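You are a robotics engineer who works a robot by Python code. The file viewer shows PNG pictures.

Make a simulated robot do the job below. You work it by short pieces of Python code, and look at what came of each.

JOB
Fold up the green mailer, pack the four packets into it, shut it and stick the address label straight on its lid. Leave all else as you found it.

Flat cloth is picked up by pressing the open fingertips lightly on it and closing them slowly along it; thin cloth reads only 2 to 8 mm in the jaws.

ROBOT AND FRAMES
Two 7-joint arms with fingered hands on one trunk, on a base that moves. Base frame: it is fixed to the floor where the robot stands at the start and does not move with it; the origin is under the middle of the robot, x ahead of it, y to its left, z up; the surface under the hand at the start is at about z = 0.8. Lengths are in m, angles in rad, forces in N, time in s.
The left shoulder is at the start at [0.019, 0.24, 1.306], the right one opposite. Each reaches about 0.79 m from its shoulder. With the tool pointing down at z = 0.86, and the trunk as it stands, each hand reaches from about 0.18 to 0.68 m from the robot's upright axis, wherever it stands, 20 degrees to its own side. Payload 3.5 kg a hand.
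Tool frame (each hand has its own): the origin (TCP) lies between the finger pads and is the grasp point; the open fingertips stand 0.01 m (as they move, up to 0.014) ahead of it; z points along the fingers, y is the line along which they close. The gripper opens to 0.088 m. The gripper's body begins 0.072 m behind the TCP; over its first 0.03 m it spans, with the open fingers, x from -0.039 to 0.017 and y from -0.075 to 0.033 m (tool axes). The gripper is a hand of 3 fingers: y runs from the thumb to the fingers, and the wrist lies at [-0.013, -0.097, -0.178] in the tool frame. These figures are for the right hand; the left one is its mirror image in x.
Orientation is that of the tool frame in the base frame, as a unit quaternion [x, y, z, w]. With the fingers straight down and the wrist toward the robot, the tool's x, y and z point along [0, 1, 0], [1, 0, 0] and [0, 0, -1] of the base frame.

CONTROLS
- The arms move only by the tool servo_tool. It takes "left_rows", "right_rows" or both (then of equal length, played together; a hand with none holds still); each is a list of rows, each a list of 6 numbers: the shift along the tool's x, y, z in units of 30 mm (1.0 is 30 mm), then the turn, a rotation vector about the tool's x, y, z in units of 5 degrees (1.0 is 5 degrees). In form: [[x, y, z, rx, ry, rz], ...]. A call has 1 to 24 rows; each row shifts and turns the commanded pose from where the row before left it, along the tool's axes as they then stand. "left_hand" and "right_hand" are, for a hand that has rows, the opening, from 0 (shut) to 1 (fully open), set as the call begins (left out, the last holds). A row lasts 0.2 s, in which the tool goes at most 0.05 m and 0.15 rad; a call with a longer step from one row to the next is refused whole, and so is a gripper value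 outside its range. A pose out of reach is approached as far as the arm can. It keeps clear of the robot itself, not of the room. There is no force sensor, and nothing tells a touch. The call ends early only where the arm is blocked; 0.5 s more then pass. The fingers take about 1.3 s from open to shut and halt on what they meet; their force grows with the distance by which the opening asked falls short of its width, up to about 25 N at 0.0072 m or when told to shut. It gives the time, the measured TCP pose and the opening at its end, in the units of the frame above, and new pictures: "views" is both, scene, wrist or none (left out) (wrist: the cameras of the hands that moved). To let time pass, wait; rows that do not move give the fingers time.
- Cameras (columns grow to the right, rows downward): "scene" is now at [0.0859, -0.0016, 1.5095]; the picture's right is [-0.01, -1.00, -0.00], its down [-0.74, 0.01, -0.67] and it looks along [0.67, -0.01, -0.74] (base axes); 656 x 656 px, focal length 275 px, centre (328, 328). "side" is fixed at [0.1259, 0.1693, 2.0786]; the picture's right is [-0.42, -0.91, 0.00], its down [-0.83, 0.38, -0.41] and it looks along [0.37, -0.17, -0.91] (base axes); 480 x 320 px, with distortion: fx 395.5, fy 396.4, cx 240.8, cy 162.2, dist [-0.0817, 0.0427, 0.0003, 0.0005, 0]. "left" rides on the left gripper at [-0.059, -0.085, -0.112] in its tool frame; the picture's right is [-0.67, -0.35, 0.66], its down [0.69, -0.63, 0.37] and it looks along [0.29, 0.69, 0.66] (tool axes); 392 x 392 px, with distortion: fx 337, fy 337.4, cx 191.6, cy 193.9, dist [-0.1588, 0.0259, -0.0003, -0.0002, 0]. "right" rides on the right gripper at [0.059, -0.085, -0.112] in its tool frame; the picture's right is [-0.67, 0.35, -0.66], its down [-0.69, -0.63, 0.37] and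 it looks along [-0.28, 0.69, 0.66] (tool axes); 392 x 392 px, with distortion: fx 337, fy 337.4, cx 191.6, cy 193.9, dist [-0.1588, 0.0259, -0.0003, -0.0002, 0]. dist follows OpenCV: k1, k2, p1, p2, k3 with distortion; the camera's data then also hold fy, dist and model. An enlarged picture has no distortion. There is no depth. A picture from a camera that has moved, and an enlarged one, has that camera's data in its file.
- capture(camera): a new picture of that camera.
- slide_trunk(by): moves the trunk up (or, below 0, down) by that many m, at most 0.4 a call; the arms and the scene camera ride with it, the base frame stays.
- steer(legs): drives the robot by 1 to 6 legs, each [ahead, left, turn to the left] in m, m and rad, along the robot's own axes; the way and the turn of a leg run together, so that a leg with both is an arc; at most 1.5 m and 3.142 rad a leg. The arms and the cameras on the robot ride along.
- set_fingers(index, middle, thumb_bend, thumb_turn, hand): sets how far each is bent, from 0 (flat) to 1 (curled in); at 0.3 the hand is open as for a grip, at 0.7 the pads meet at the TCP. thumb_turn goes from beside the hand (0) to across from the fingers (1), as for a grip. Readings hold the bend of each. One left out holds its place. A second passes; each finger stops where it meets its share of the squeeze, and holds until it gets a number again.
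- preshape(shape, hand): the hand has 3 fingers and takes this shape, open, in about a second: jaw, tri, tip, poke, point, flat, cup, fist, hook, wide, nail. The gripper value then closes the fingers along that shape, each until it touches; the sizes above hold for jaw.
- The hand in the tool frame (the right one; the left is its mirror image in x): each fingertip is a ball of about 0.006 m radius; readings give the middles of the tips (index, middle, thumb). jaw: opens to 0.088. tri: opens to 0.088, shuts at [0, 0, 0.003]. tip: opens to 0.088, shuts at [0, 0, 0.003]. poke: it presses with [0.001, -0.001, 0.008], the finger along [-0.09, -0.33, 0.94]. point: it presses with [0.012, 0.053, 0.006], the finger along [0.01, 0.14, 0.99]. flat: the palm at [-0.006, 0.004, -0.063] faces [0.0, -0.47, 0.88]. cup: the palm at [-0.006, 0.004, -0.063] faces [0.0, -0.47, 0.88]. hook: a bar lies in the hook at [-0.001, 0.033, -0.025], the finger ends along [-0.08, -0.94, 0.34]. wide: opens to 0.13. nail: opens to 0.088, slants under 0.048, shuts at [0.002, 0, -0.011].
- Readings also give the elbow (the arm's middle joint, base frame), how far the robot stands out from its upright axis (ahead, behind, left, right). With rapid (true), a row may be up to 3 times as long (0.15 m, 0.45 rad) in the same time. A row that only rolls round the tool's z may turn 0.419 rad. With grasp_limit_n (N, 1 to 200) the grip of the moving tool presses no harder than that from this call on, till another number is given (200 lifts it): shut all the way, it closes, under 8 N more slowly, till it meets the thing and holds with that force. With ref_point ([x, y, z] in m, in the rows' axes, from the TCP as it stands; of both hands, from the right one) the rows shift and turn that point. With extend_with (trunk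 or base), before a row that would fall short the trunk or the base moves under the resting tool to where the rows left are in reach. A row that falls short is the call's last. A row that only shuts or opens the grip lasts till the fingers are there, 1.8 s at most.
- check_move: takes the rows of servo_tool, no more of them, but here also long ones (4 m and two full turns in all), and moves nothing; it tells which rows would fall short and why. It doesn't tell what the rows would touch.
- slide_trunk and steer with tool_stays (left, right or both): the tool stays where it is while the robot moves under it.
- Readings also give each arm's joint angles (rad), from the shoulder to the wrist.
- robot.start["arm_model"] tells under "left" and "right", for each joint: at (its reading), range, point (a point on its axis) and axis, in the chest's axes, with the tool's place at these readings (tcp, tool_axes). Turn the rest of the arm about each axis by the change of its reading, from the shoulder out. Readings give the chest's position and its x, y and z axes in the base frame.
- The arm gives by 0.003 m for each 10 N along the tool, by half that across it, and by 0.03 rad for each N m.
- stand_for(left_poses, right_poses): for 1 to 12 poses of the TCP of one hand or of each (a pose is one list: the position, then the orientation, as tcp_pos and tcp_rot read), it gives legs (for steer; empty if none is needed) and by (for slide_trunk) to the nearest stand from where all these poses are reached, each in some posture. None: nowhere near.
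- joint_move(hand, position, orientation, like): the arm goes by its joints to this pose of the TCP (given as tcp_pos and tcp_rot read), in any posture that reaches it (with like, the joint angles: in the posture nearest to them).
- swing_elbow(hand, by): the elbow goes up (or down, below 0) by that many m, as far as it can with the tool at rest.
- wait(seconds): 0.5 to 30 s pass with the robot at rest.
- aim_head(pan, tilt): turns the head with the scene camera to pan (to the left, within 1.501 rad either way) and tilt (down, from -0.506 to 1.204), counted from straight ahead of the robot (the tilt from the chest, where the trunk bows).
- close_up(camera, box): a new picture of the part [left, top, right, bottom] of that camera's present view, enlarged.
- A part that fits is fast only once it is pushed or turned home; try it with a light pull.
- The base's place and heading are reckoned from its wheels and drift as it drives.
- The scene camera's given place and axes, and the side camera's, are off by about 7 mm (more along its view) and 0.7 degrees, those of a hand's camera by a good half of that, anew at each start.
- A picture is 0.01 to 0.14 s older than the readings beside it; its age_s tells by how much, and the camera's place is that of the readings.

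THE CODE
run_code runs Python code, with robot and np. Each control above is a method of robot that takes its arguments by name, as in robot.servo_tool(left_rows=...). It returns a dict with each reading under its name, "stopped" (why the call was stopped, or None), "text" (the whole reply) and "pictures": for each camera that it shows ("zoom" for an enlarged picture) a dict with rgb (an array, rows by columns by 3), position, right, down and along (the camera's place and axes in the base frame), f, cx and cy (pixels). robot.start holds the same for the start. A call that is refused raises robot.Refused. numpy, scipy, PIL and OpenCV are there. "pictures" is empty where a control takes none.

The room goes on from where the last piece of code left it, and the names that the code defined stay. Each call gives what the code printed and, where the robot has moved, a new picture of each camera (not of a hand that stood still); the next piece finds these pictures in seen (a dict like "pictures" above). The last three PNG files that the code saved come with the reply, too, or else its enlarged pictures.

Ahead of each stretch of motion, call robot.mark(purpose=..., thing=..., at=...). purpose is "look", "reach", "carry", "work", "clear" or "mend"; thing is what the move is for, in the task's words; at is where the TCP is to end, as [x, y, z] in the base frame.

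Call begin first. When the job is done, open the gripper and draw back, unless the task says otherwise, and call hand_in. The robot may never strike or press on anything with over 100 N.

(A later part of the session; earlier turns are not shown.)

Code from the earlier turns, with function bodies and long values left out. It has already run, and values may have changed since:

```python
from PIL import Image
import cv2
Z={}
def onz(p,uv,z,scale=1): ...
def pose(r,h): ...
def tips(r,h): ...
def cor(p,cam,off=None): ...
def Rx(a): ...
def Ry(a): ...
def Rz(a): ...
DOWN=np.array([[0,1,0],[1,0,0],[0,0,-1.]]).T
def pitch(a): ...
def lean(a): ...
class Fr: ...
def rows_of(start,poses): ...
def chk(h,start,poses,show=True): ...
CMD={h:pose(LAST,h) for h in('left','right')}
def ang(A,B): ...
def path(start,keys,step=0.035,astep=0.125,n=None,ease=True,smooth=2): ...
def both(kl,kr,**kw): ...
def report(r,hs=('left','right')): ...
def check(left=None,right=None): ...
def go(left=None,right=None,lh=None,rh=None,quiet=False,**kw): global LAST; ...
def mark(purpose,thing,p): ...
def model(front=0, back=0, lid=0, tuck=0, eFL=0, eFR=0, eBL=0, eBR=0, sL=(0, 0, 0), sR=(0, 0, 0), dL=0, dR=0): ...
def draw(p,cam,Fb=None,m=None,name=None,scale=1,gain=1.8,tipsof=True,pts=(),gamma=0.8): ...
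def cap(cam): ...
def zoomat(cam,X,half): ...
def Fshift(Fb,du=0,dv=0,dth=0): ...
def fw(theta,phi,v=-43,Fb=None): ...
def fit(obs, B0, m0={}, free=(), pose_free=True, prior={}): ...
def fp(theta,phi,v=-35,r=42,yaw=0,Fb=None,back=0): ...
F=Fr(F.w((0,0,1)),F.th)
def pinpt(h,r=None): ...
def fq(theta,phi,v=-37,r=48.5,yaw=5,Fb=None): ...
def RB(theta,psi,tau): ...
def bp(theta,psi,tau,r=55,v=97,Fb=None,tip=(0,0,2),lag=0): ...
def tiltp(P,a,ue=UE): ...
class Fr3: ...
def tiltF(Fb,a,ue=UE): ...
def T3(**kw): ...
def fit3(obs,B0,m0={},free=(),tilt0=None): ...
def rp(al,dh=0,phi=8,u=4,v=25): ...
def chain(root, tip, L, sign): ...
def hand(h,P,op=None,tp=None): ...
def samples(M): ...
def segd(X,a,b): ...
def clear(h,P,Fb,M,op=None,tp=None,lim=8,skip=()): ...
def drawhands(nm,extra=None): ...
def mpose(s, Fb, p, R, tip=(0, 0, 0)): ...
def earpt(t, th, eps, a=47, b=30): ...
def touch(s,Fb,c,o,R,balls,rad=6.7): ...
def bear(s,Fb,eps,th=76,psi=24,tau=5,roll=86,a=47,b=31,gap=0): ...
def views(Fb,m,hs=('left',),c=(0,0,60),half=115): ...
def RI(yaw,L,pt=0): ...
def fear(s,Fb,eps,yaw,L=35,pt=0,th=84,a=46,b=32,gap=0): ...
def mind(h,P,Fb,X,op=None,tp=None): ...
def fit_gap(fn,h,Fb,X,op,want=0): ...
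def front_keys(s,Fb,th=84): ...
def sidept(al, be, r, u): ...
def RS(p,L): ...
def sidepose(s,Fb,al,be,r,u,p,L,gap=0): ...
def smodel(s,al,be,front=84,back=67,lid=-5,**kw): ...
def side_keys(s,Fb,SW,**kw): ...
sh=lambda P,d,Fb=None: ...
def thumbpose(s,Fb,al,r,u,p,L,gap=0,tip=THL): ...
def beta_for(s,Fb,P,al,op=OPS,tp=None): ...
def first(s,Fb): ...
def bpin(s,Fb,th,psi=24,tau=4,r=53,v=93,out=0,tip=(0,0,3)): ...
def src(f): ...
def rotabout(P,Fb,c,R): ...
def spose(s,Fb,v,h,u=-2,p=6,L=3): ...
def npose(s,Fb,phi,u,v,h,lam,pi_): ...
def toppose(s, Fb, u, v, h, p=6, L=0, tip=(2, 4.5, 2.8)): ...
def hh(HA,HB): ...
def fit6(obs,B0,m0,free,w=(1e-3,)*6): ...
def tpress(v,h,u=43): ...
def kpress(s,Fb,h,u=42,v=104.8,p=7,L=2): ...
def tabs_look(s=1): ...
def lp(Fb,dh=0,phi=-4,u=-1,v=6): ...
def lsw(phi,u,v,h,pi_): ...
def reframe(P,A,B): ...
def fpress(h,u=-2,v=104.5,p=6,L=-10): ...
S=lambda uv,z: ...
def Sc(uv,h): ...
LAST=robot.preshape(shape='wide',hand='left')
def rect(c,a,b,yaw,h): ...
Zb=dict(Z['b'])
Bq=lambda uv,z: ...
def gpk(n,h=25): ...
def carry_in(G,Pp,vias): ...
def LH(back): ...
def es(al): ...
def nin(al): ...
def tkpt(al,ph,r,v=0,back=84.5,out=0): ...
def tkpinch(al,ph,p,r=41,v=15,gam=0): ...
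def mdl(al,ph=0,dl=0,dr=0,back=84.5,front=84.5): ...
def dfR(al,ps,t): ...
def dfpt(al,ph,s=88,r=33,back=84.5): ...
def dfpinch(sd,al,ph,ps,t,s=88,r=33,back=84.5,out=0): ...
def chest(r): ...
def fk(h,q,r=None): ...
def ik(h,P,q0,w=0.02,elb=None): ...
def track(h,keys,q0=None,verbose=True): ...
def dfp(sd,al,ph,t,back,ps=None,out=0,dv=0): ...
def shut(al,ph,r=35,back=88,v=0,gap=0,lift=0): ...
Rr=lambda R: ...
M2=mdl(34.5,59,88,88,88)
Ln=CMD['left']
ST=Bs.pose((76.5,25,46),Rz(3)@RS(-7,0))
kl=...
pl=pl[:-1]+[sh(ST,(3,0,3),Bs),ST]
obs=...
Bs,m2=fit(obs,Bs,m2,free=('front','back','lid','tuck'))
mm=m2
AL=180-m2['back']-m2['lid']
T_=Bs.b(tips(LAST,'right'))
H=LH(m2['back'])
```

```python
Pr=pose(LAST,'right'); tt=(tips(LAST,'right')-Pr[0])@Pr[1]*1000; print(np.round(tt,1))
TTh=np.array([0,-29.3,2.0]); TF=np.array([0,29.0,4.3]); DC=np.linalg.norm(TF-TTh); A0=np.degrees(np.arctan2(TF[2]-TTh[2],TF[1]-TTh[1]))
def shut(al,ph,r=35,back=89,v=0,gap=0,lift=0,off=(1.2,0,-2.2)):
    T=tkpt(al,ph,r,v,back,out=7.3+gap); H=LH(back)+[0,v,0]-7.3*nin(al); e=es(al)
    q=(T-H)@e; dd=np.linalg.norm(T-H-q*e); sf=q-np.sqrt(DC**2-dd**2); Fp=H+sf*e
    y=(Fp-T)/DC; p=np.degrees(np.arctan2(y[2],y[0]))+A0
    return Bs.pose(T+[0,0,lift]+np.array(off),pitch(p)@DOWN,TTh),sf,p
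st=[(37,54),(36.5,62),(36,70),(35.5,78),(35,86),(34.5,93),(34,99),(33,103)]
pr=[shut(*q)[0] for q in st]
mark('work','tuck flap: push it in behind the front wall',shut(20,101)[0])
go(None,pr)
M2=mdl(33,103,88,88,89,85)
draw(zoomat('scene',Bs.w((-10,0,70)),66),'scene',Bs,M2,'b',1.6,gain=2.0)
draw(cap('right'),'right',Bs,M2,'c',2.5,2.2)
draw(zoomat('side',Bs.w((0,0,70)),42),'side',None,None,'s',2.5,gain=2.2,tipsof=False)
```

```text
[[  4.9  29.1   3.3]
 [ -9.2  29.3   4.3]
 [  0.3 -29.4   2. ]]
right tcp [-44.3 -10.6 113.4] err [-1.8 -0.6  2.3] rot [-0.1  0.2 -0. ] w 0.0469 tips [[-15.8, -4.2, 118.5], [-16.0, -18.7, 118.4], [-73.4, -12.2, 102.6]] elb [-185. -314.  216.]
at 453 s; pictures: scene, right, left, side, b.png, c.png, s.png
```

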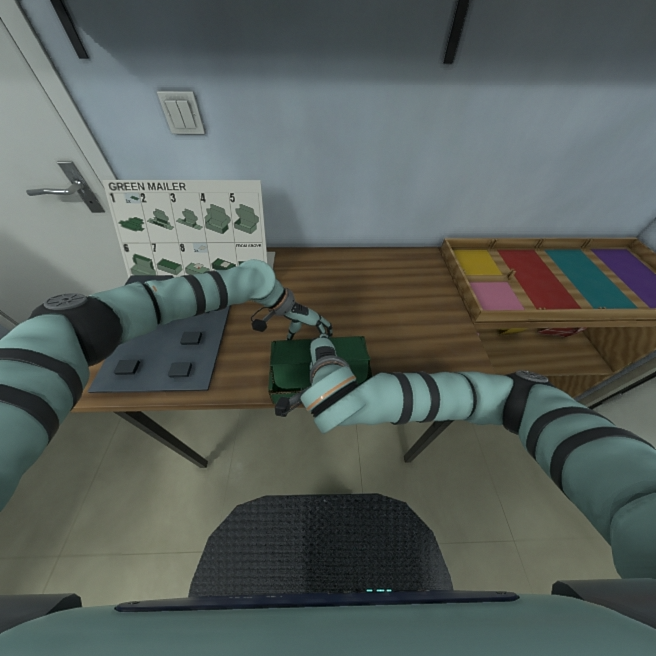

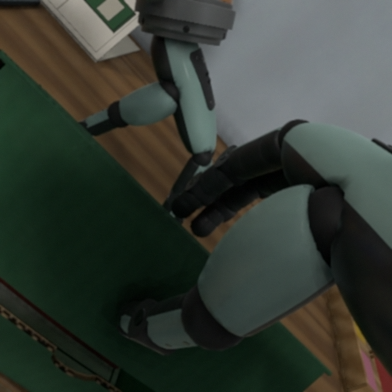

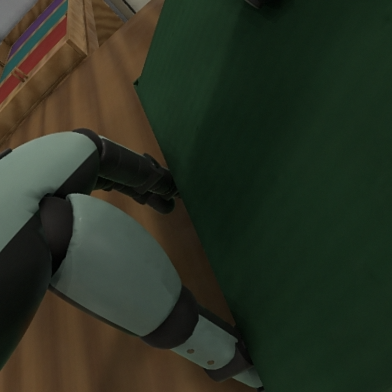

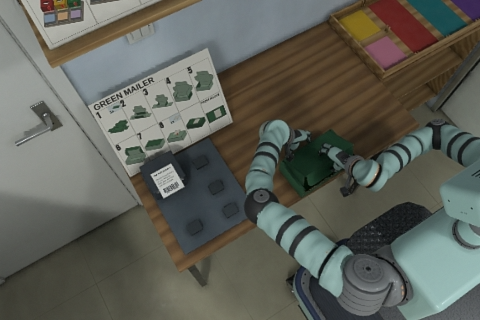

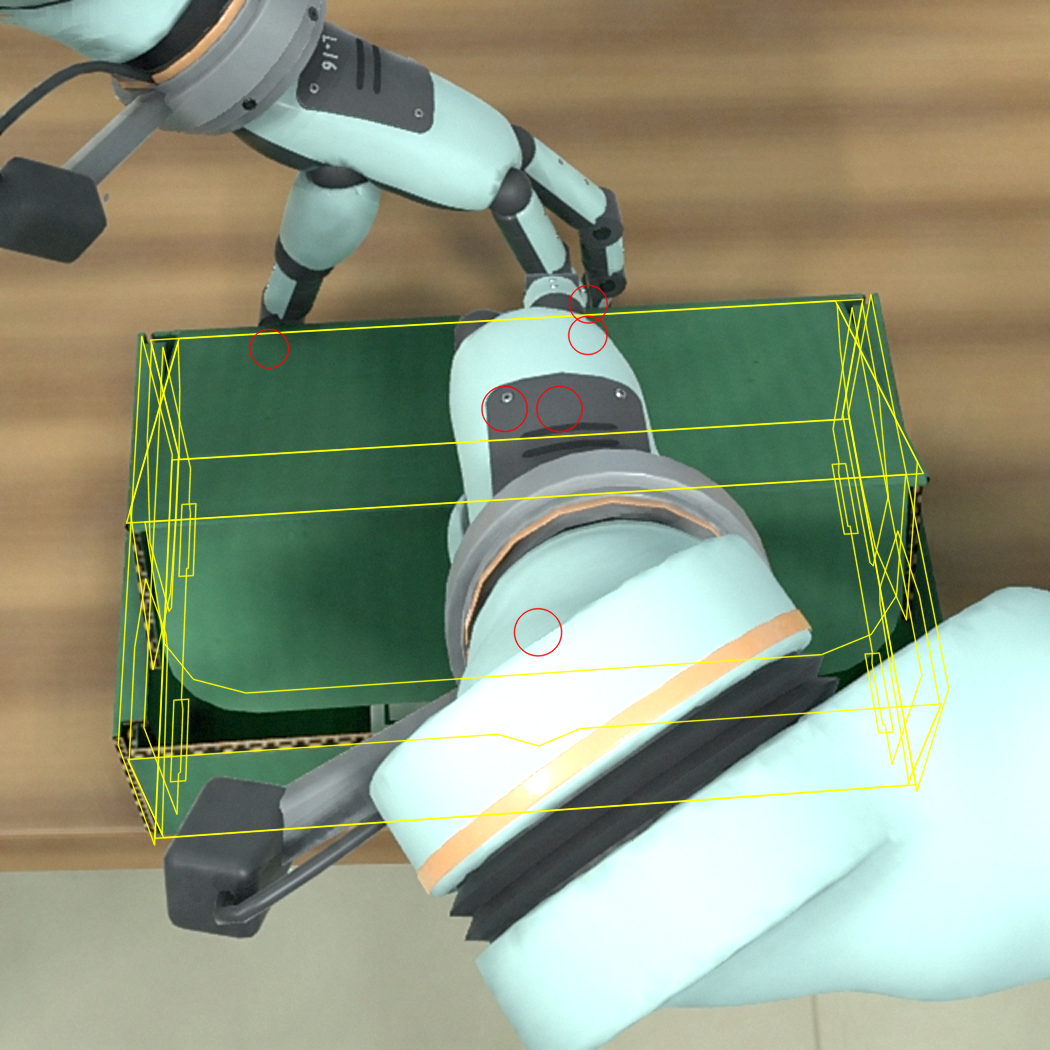

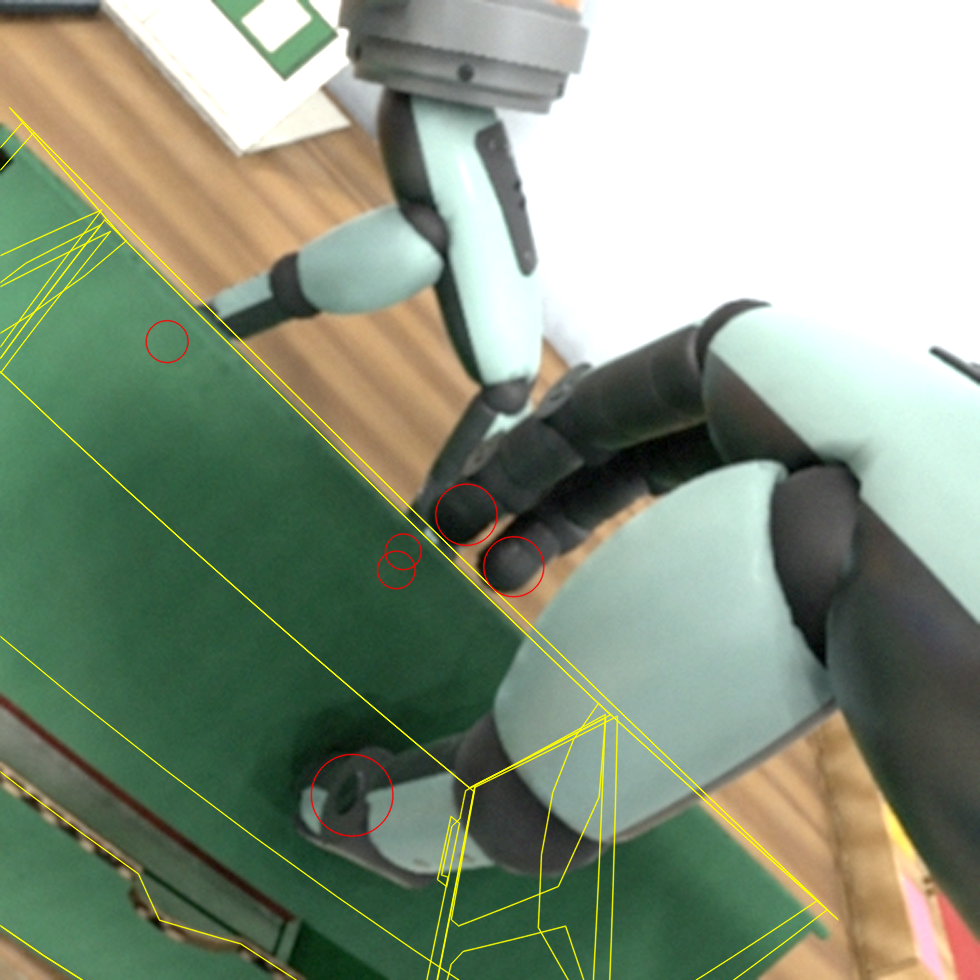

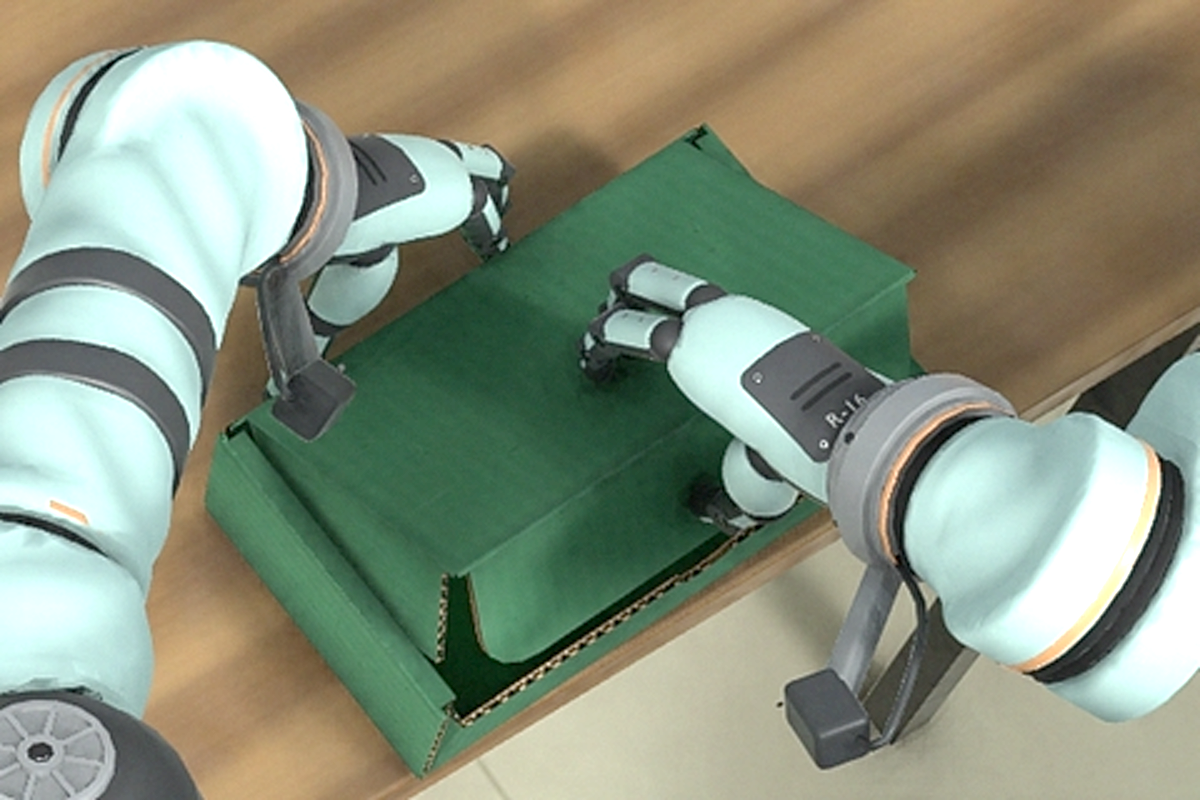

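```python
st=[(32,107),(30,108),(27.5,108),(25,107),(22.5,105)]
pr=[shut(*q,r=33)[0] for q in st]
print([clear('right',P,Bs,mdl(q[0],q[1],88,88,89,85),op=0.53,lim=6,skip=('lid','tuck')) for q,P in zip(st,pr)])
go(None,pr)
M2=mdl(22.5,100,88,88,89,85)
draw(zoomat('scene',Bs.w((-10,0,70)),66),'scene',Bs,M2,'b',1.6,gain=2.0)
draw(cap('right'),'right',Bs,M2,'c',2.5,2.2)
draw(zoomat('side',Bs.w((0,0,70)),42),'side',None,None,'s',2.5,gain=2.2,tipsof=False)
```

```text
[[], [], [], [], []]
right tcp [-49.3  -9.7  96.5] err [-1.9  0.5  3.3] rot [ 0.   0.1 -0.1] w 0.0456 tips [[-21.8, -3.4, 105.5], [-22.0, -17.9, 105.2], [-74.9, -10.7, 82.7]] elb [-192. -318.  207.]
at 454 s; pictures: scene, right, left, side, b.png, c.png, s.png
```

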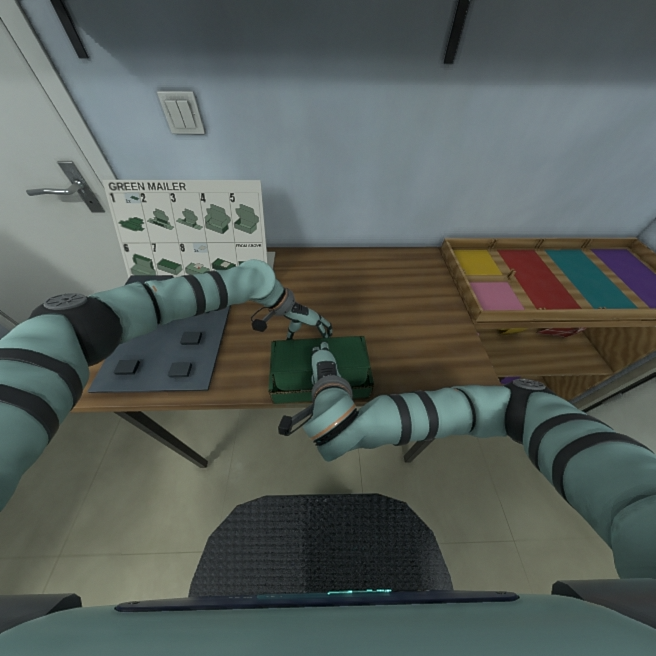

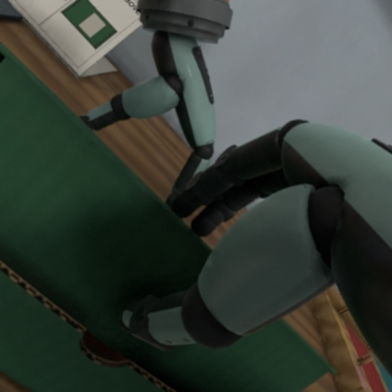

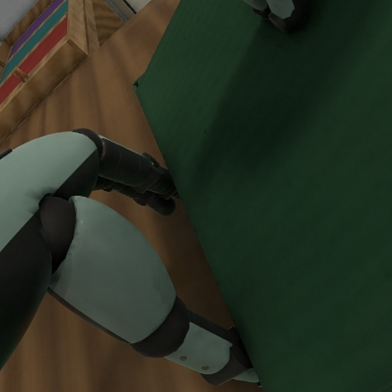

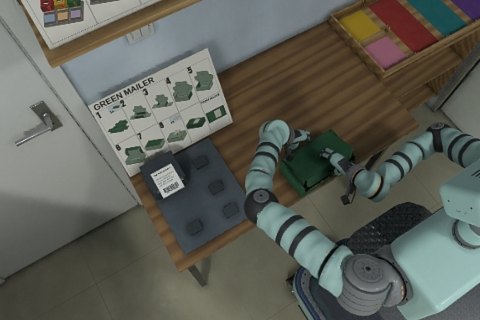

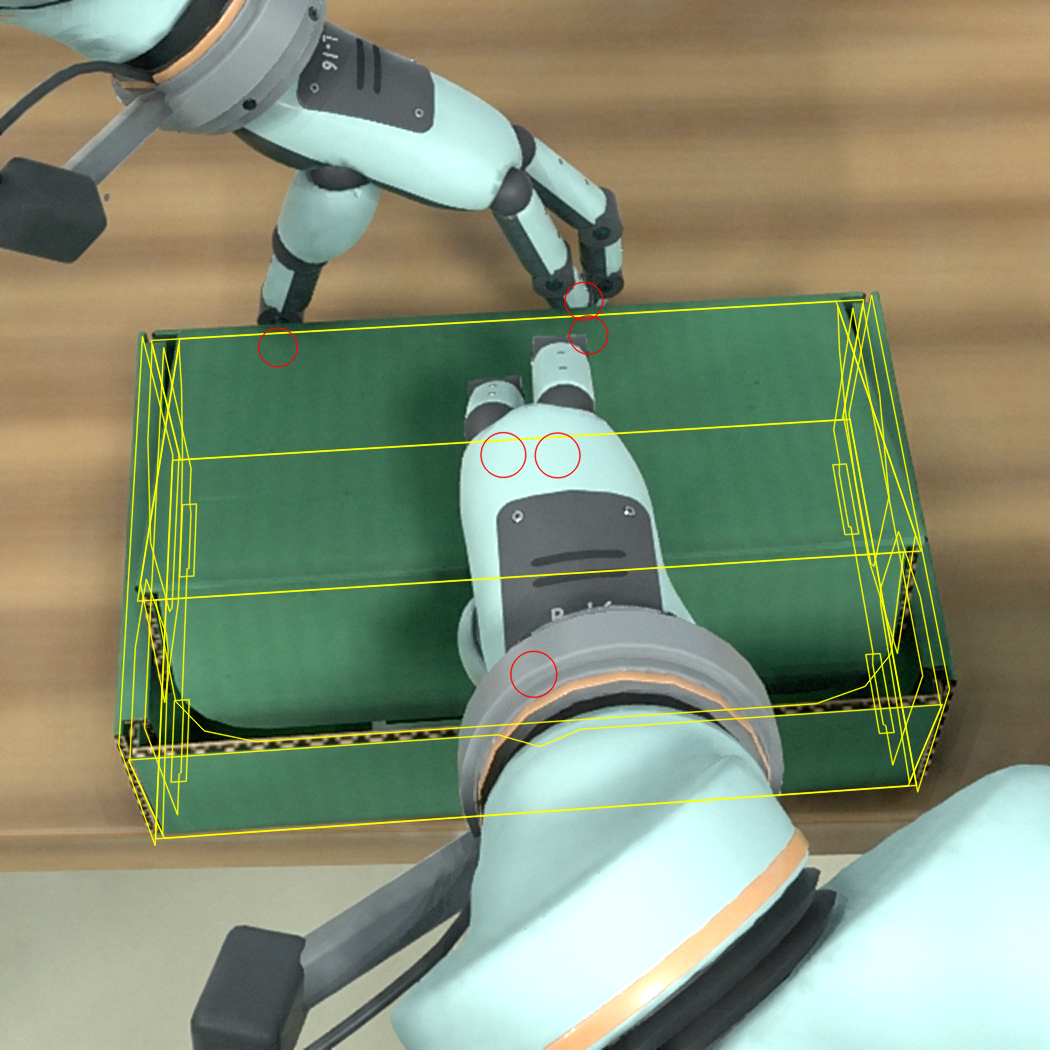

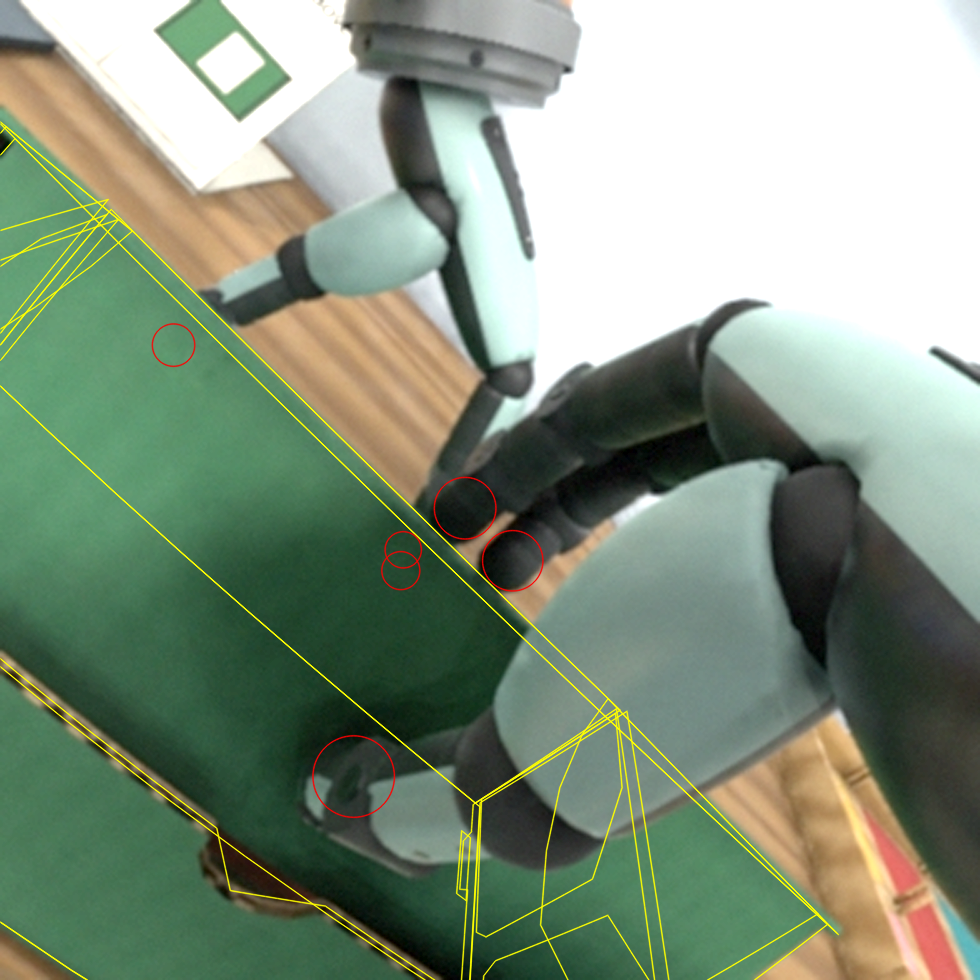

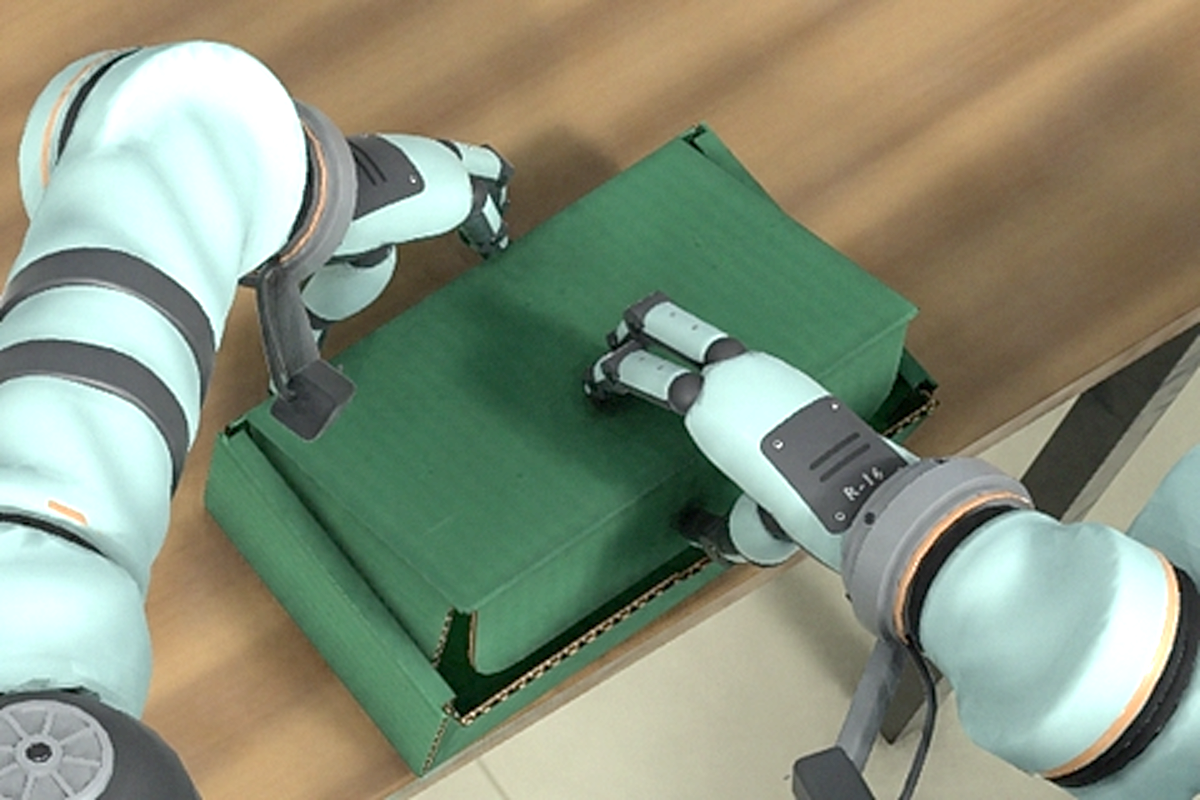

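```python
def lidp(al,sf,p,back=89,v=0,off=(1.2,0,-2.8)): return Bs.pose(LH(back)+[0,v,0]+sf*es(al)-7.3*nin(al)+np.array(off),pitch(p)@DOWN,TF)
st=[(20,86,24),(16.5,88,20),(12.5,91,14),(8.5,94,9),(5,96,5),(2,97,3),(0,98,2),(-1,98,2)]
pr=[lidp(*q) for q in st]
print([clear('right',P,Bs,mdl(q[0],93,88,88,89,85),op=0.53,lim=3,skip=('lid',)) for q,P in zip(st,pr)])
mark('work','lid: press it shut',pr[-1])
go(None,pr)
M2=mdl(0,88,88,88,89,85)
draw(zoomat('scene',Bs.w((-10,0,70)),66),'scene',None,None,'b',1.6,gain=2.0)
draw(cap('right'),'right',Bs,M2,'c',2.5,2.2)
draw(zoomat('side',Bs.w((0,0,70)),42),'side',None,None,'s',2.5,gain=2.2,tipsof=False)
```

```text
[[(-2, 'th2', 'tuck')], [], [], [], [], [], [], []]
right tcp [-74.8 -11.3  73.1] err [-0.5  0.2  1.2] rot [ 0.2 -0.4 -0. ] w 0.045 tips [[-46.4, -5.4, 70.3], [-47.5, -18.5, 70.7], [-104.2, -13.0, 69.0]] elb [-198. -314.  201.]
at 456 s; pictures: scene, right, left, side, b.png, c.png, s.png
```

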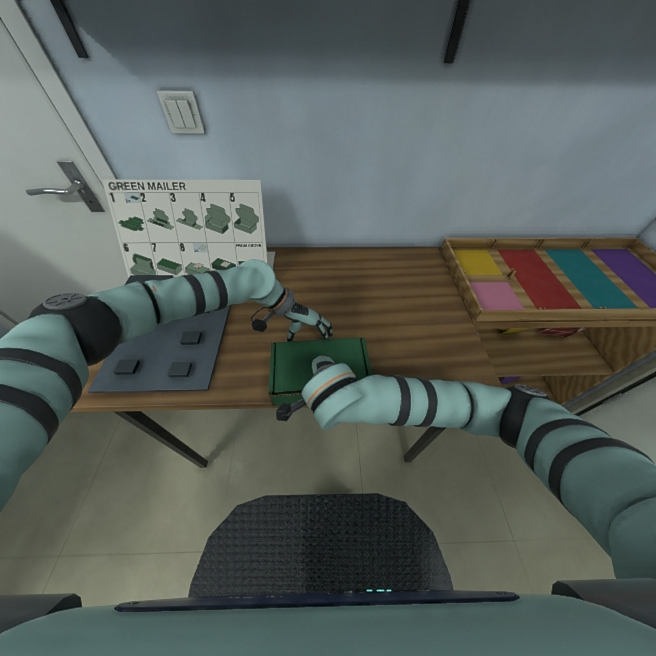

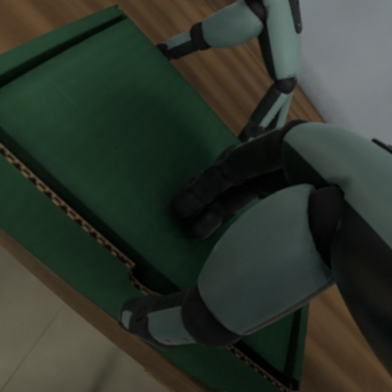

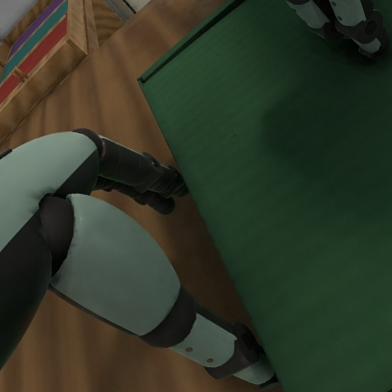

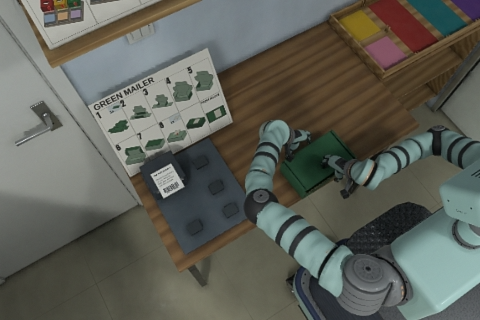

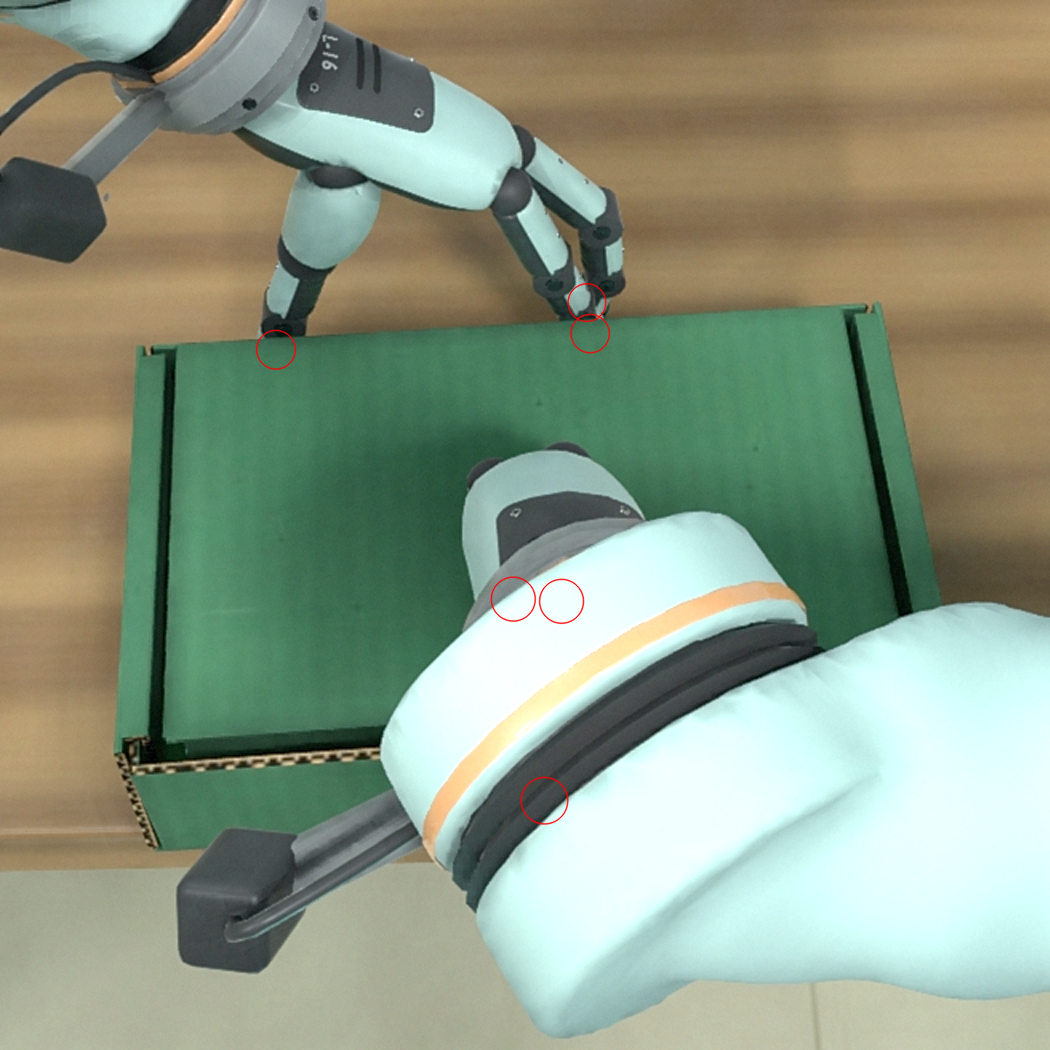

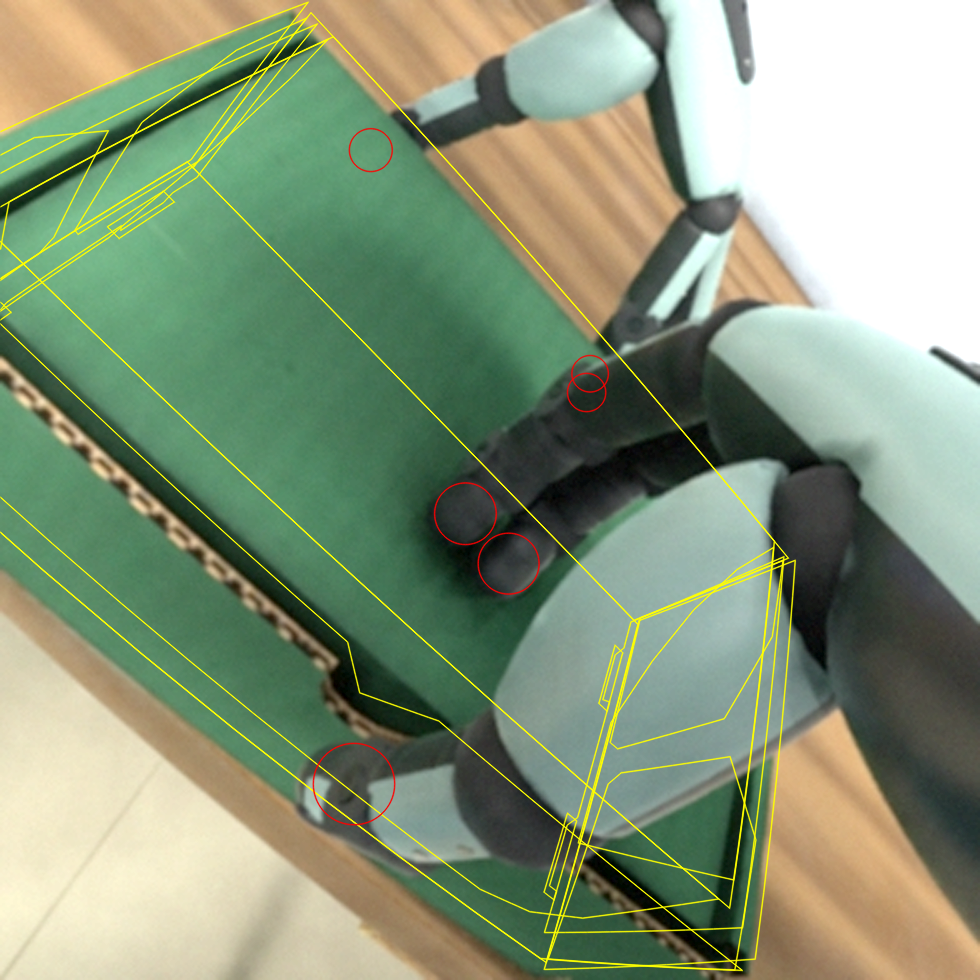

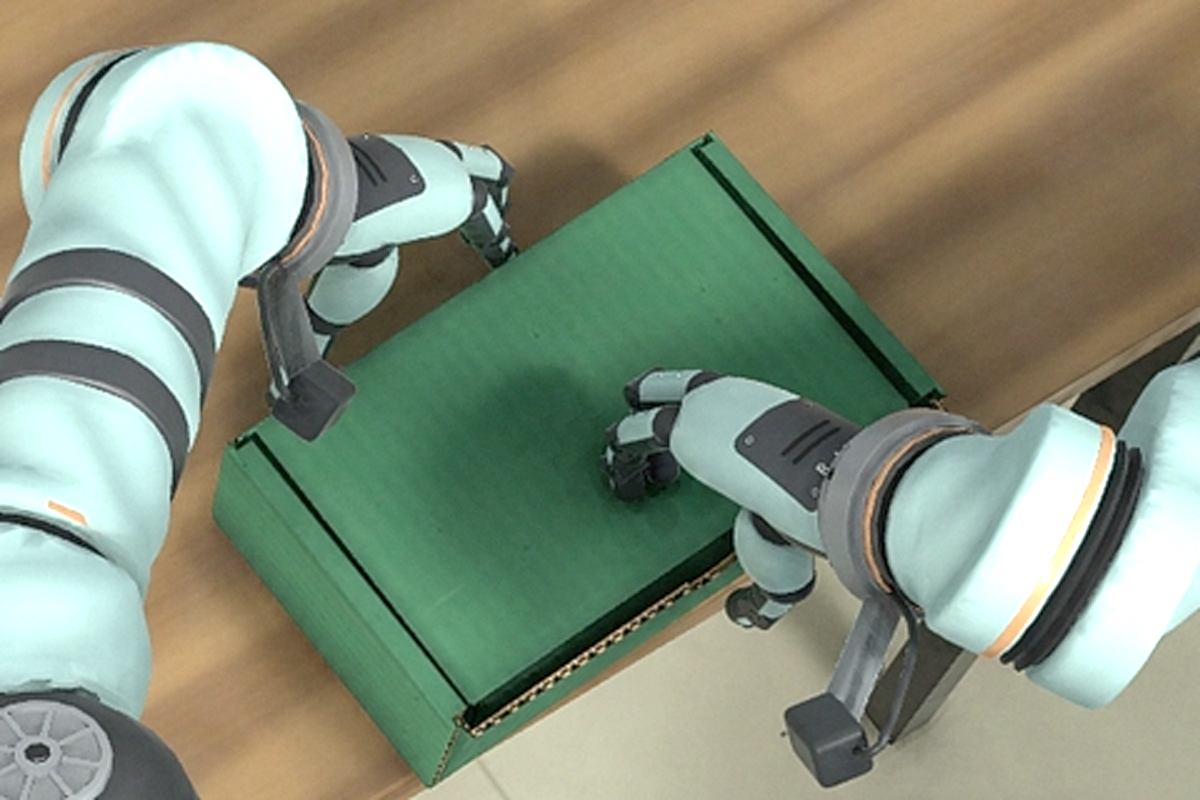

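```python
draw(zoomat('side',F.w((190,464,70)),26),'side',None,None,'s',3,gain=1.5,tipsof=False)
Z['b0']=Zb
im=cv2.resize(Zb['rgb'],None,fx=3.2,fy=3.2,interpolation=cv2.INTER_CUBIC)[0:900,100:1400]
Image.fromarray(np.clip(im*1.7,0,255).astype(np.uint8)).save('b.png')
draw(zoomat('side',F.w((300,200,60)),22),'side',None,None,'c',3,gain=1.3,tipsof=False)
for n,uv in dict(TL=(226,107),TR=(477,104),BR=(362,338),BL=(91,339)).items(): print(n,[np.round(F.b(onz(cor(Zb,'scene'),uv,0.8+h/1000,Zb['scale'])),1).tolist() for h in (80,82)])
```

```text
TL [[229.5, 503.9, 80.0], [227.3, 501.9, 82.0]]
TR [[229.7, 427.0, 80.0], [227.5, 425.3, 82.0]]
BR [[132.4, 425.8, 80.0], [130.6, 424.1, 82.0]]
BL [[133.3, 502.6, 80.0], [131.5, 500.6, 82.0]]
at 456 s; pictures: s.png, b.png, c.png
```

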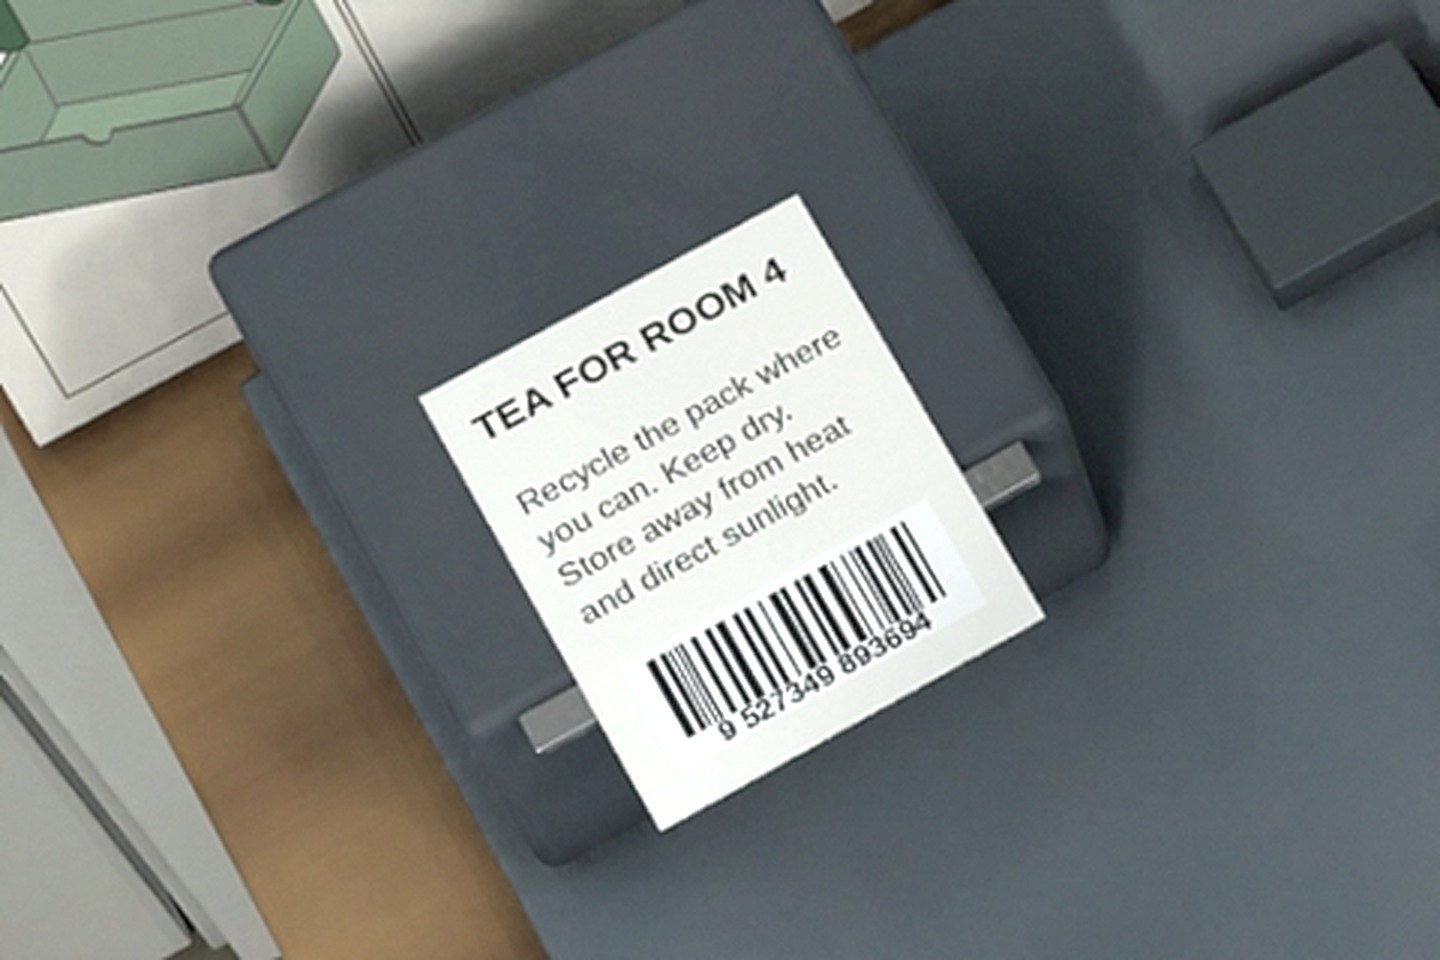

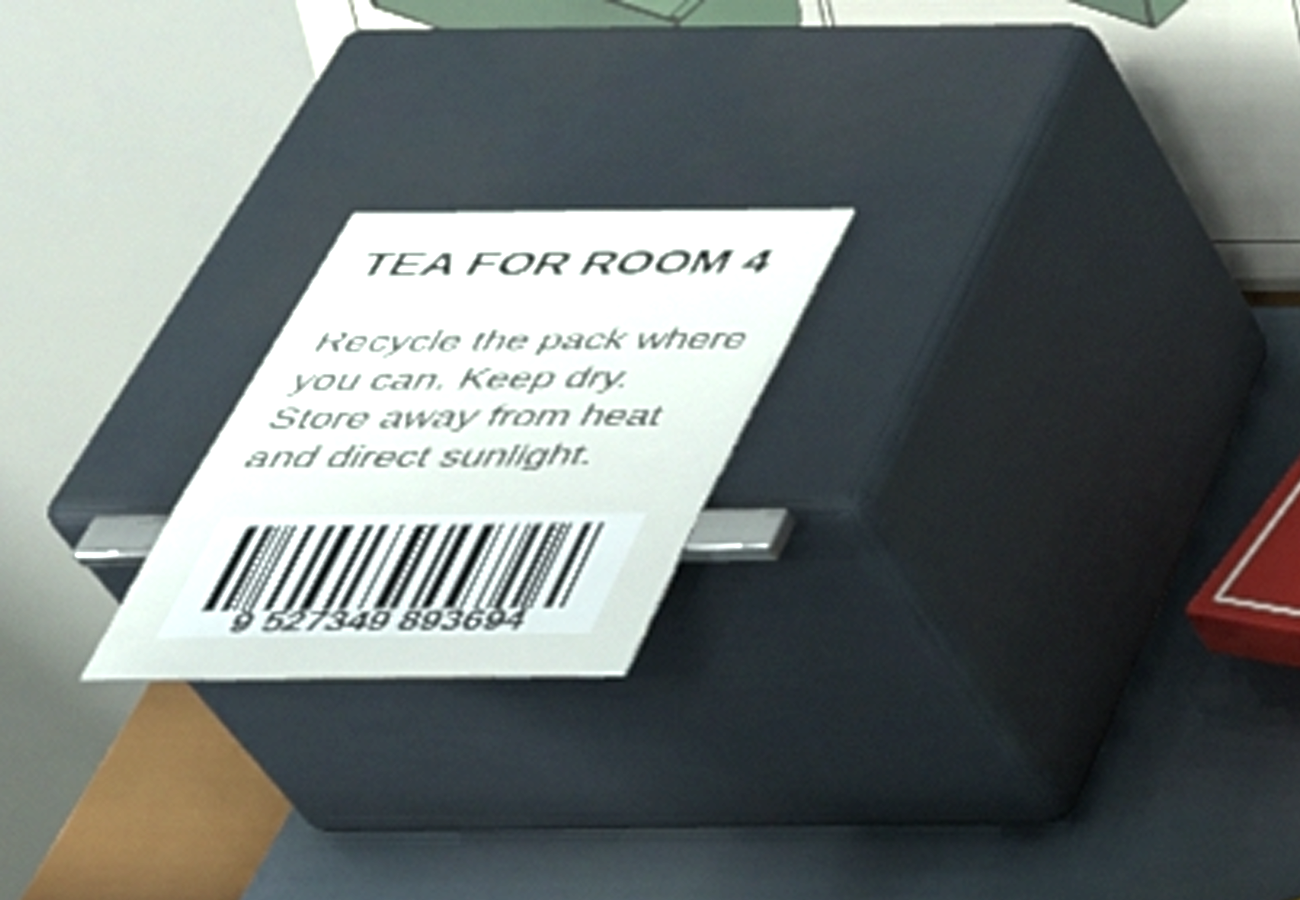

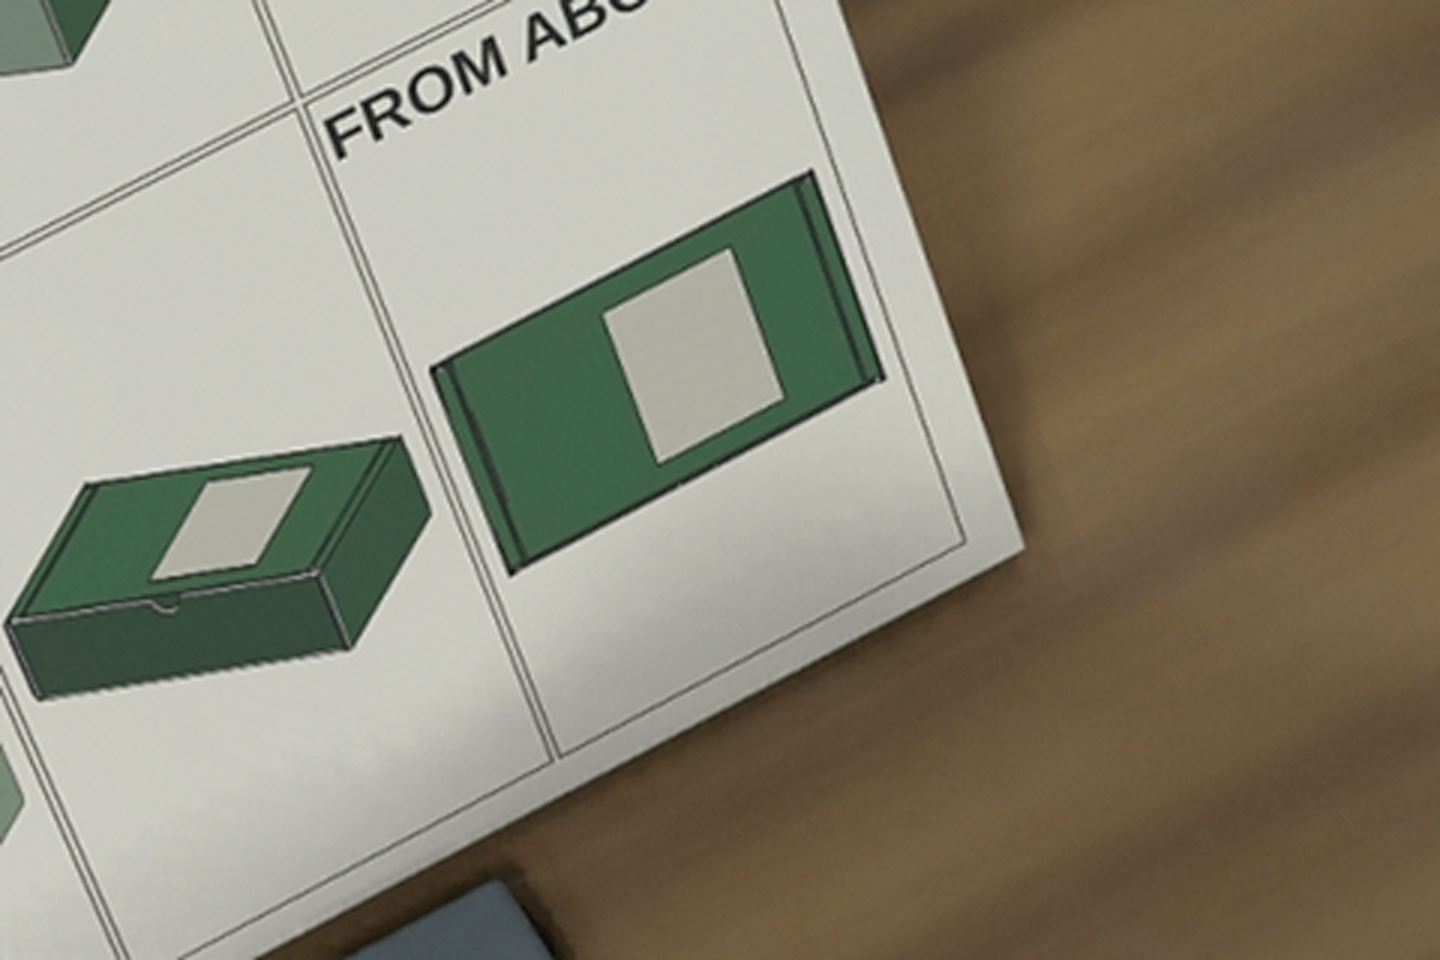

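```python
Hm=cv2.getPerspectiveTransform(np.float32([(431,368),(812,171),(884,380),(511,575)]),np.float32([(66,112),(66,-112),(-66,-112),(-66,112)]))
lc=cv2.perspectiveTransform(np.float32([[(603,315),(731,247),(785,399),(659,465)]]),Hm)[0]; print(np.round(lc,1),lc.mean(0))
Z['b0']=dict(Zb)
for n,(a,b) in dict(TL=((226,107),(418,398)),TR=((477,104),(798,194)),BR=((362,338),(1046,617)),BL=((91,339),(661,832))).items(): print(n,end=' '); T3(b0=a,s=b)
LAB={'lab':np.array([[229,503.5,80.5],[229,426.7,80.5],[132.3,425.6,80.5],[133,502.3,80.5]]),
     'top':np.array([[163,405,79.5],[163,527,79.5],[272,527,79.5],[272,405,79.5]]),'face':np.array([[162,405,79.5],[162,527,79.5],[162,527,4],[162,405,4]]),'bar':np.array([[155,415,79.5],[155,514,79.5],[163,514,79.5],[163,415,79.5]])}
PT=63
def labp(u,h=80.5,p=PT,v=464.2): return F.pose((u,v,h),Rz(-0.4)@pitch(p)@DOWN,(1,0,3))
kl=[sh(CMD['left'],(10,25,55),Bs),F.pose((72,215,145),Rz(42)@RS(3,0)),F.pose((58,385,140),Rz(-8)@pitch(22)@DOWN),labp(85,95,58),labp(110,81)]
pl=path(CMD['left'],kl,step=0.04,astep=0.145); print(len(pl))
Bs=Fshift(Bs,-3,0,0)
RW=mpose(-1,Bs,(42,95,122),RS(8,0))
kr=[sh(CMD['right'],(0,-5,35),Bs),RW]
pr=path(CMD['right'],kr,step=0.03,astep=0.125); pr=[CMD['right']]*4+pr
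check(pl+[labp(146)],pr+[pr[-1]]*(len(pl)+1-len(pr)))
for i,P in enumerate(pl): print(np.round(F.b(P[0])),clear('left',P,F,LAB,op=0.3,lim=12),hh(hand('left',P,0.6),hand('right',pr[min(i,len(pr)-1)],0.3))[0])
print(clear('left',labp(146),F,LAB,op=0.25,lim=25))
track('left',kl+[labp(146)]);
```

```text
[[ 47.1  17.9]
 [ 48.1 -58. ]
 [-48.2 -58.1]
 [-48.3  17.5]] [ -0.3351 -20.1621]
TL [230.3 504.8  79.1] [0.1 0.1]
TR [230.6 427.9  78.9] [0.3 0.3]
BR [134.8 428.   77.3] [0. 0.]
BL [134.6 504.4  78.1] [0.4 0.4]
18
CHECK: every row is in reach
[65. 27. 64.] [] 86
[70. 44. 99.] [] 92
[ 71.  79. 110.] [] 108
[ 71. 116. 119.] [] 132
[ 72. 153. 129.] [] 160
[ 72. 190. 139.] [] 192
[ 71. 225. 145.] [] 223
[ 69. 255. 144.] [] 253
[ 66. 286. 143.] [] 285
[ 64. 317. 142.] [] 313
[ 61. 347. 141.] [] 334
[ 59. 378. 140.] [] 353
[ 62. 398. 133.] [] 369
[ 68. 416. 123.] [] 385
[ 73. 433. 113.] [] 404
[ 78. 450. 104.] [] 424
[ 90. 463.  92.] [] 442
[107. 463.  82.] [] 450
[(7, 'th2', 'lab'), (8, 'idx2', 'lab'), (8, 'mid2', 'lab'), (9, 'idx2', 'bar'), (9, 'mid2', 'bar'), (11, 'mid2', 'face'), (11, 'th1', 'lab'), (12, 'idx2', 'face'), (12, 'idx2', 'top'), (12, 'mid2', 'top'), (15, 'th2', 'bar'), (17, 'th2', 'face'), (21, 'th2', 'top')]
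   [ 1.33  0.66 -1.38  1.18  2.37 -1.08 -0.61] err 0 0 elbow [-117.  322.  353.]
   [ 1.37  1.25 -1.54  1.74  1.74 -0.63  0.1 ] err 0 0 elbow [-199.  456.  429.]
   [ 0.42  1.51 -0.73  1.89  0.48 -0.44  1.3 ] err 0 0 elbow [-339.  526.  377.]
   [ 0.05  0.62  0.14  1.41 -0.28  0.29  0.75] err 0 0 elbow [-395.  410.  157.]
   [ 0.17  0.53  0.18  1.2  -0.33  0.51  0.58] err 0 0 elbow [-359.  387.  147.]
   [ 0.3   0.53  0.16  1.03 -0.35  0.55  0.55] err 0 0 elbow [-318.  383.  157.]
at 456 s; pictures: scene, side
```

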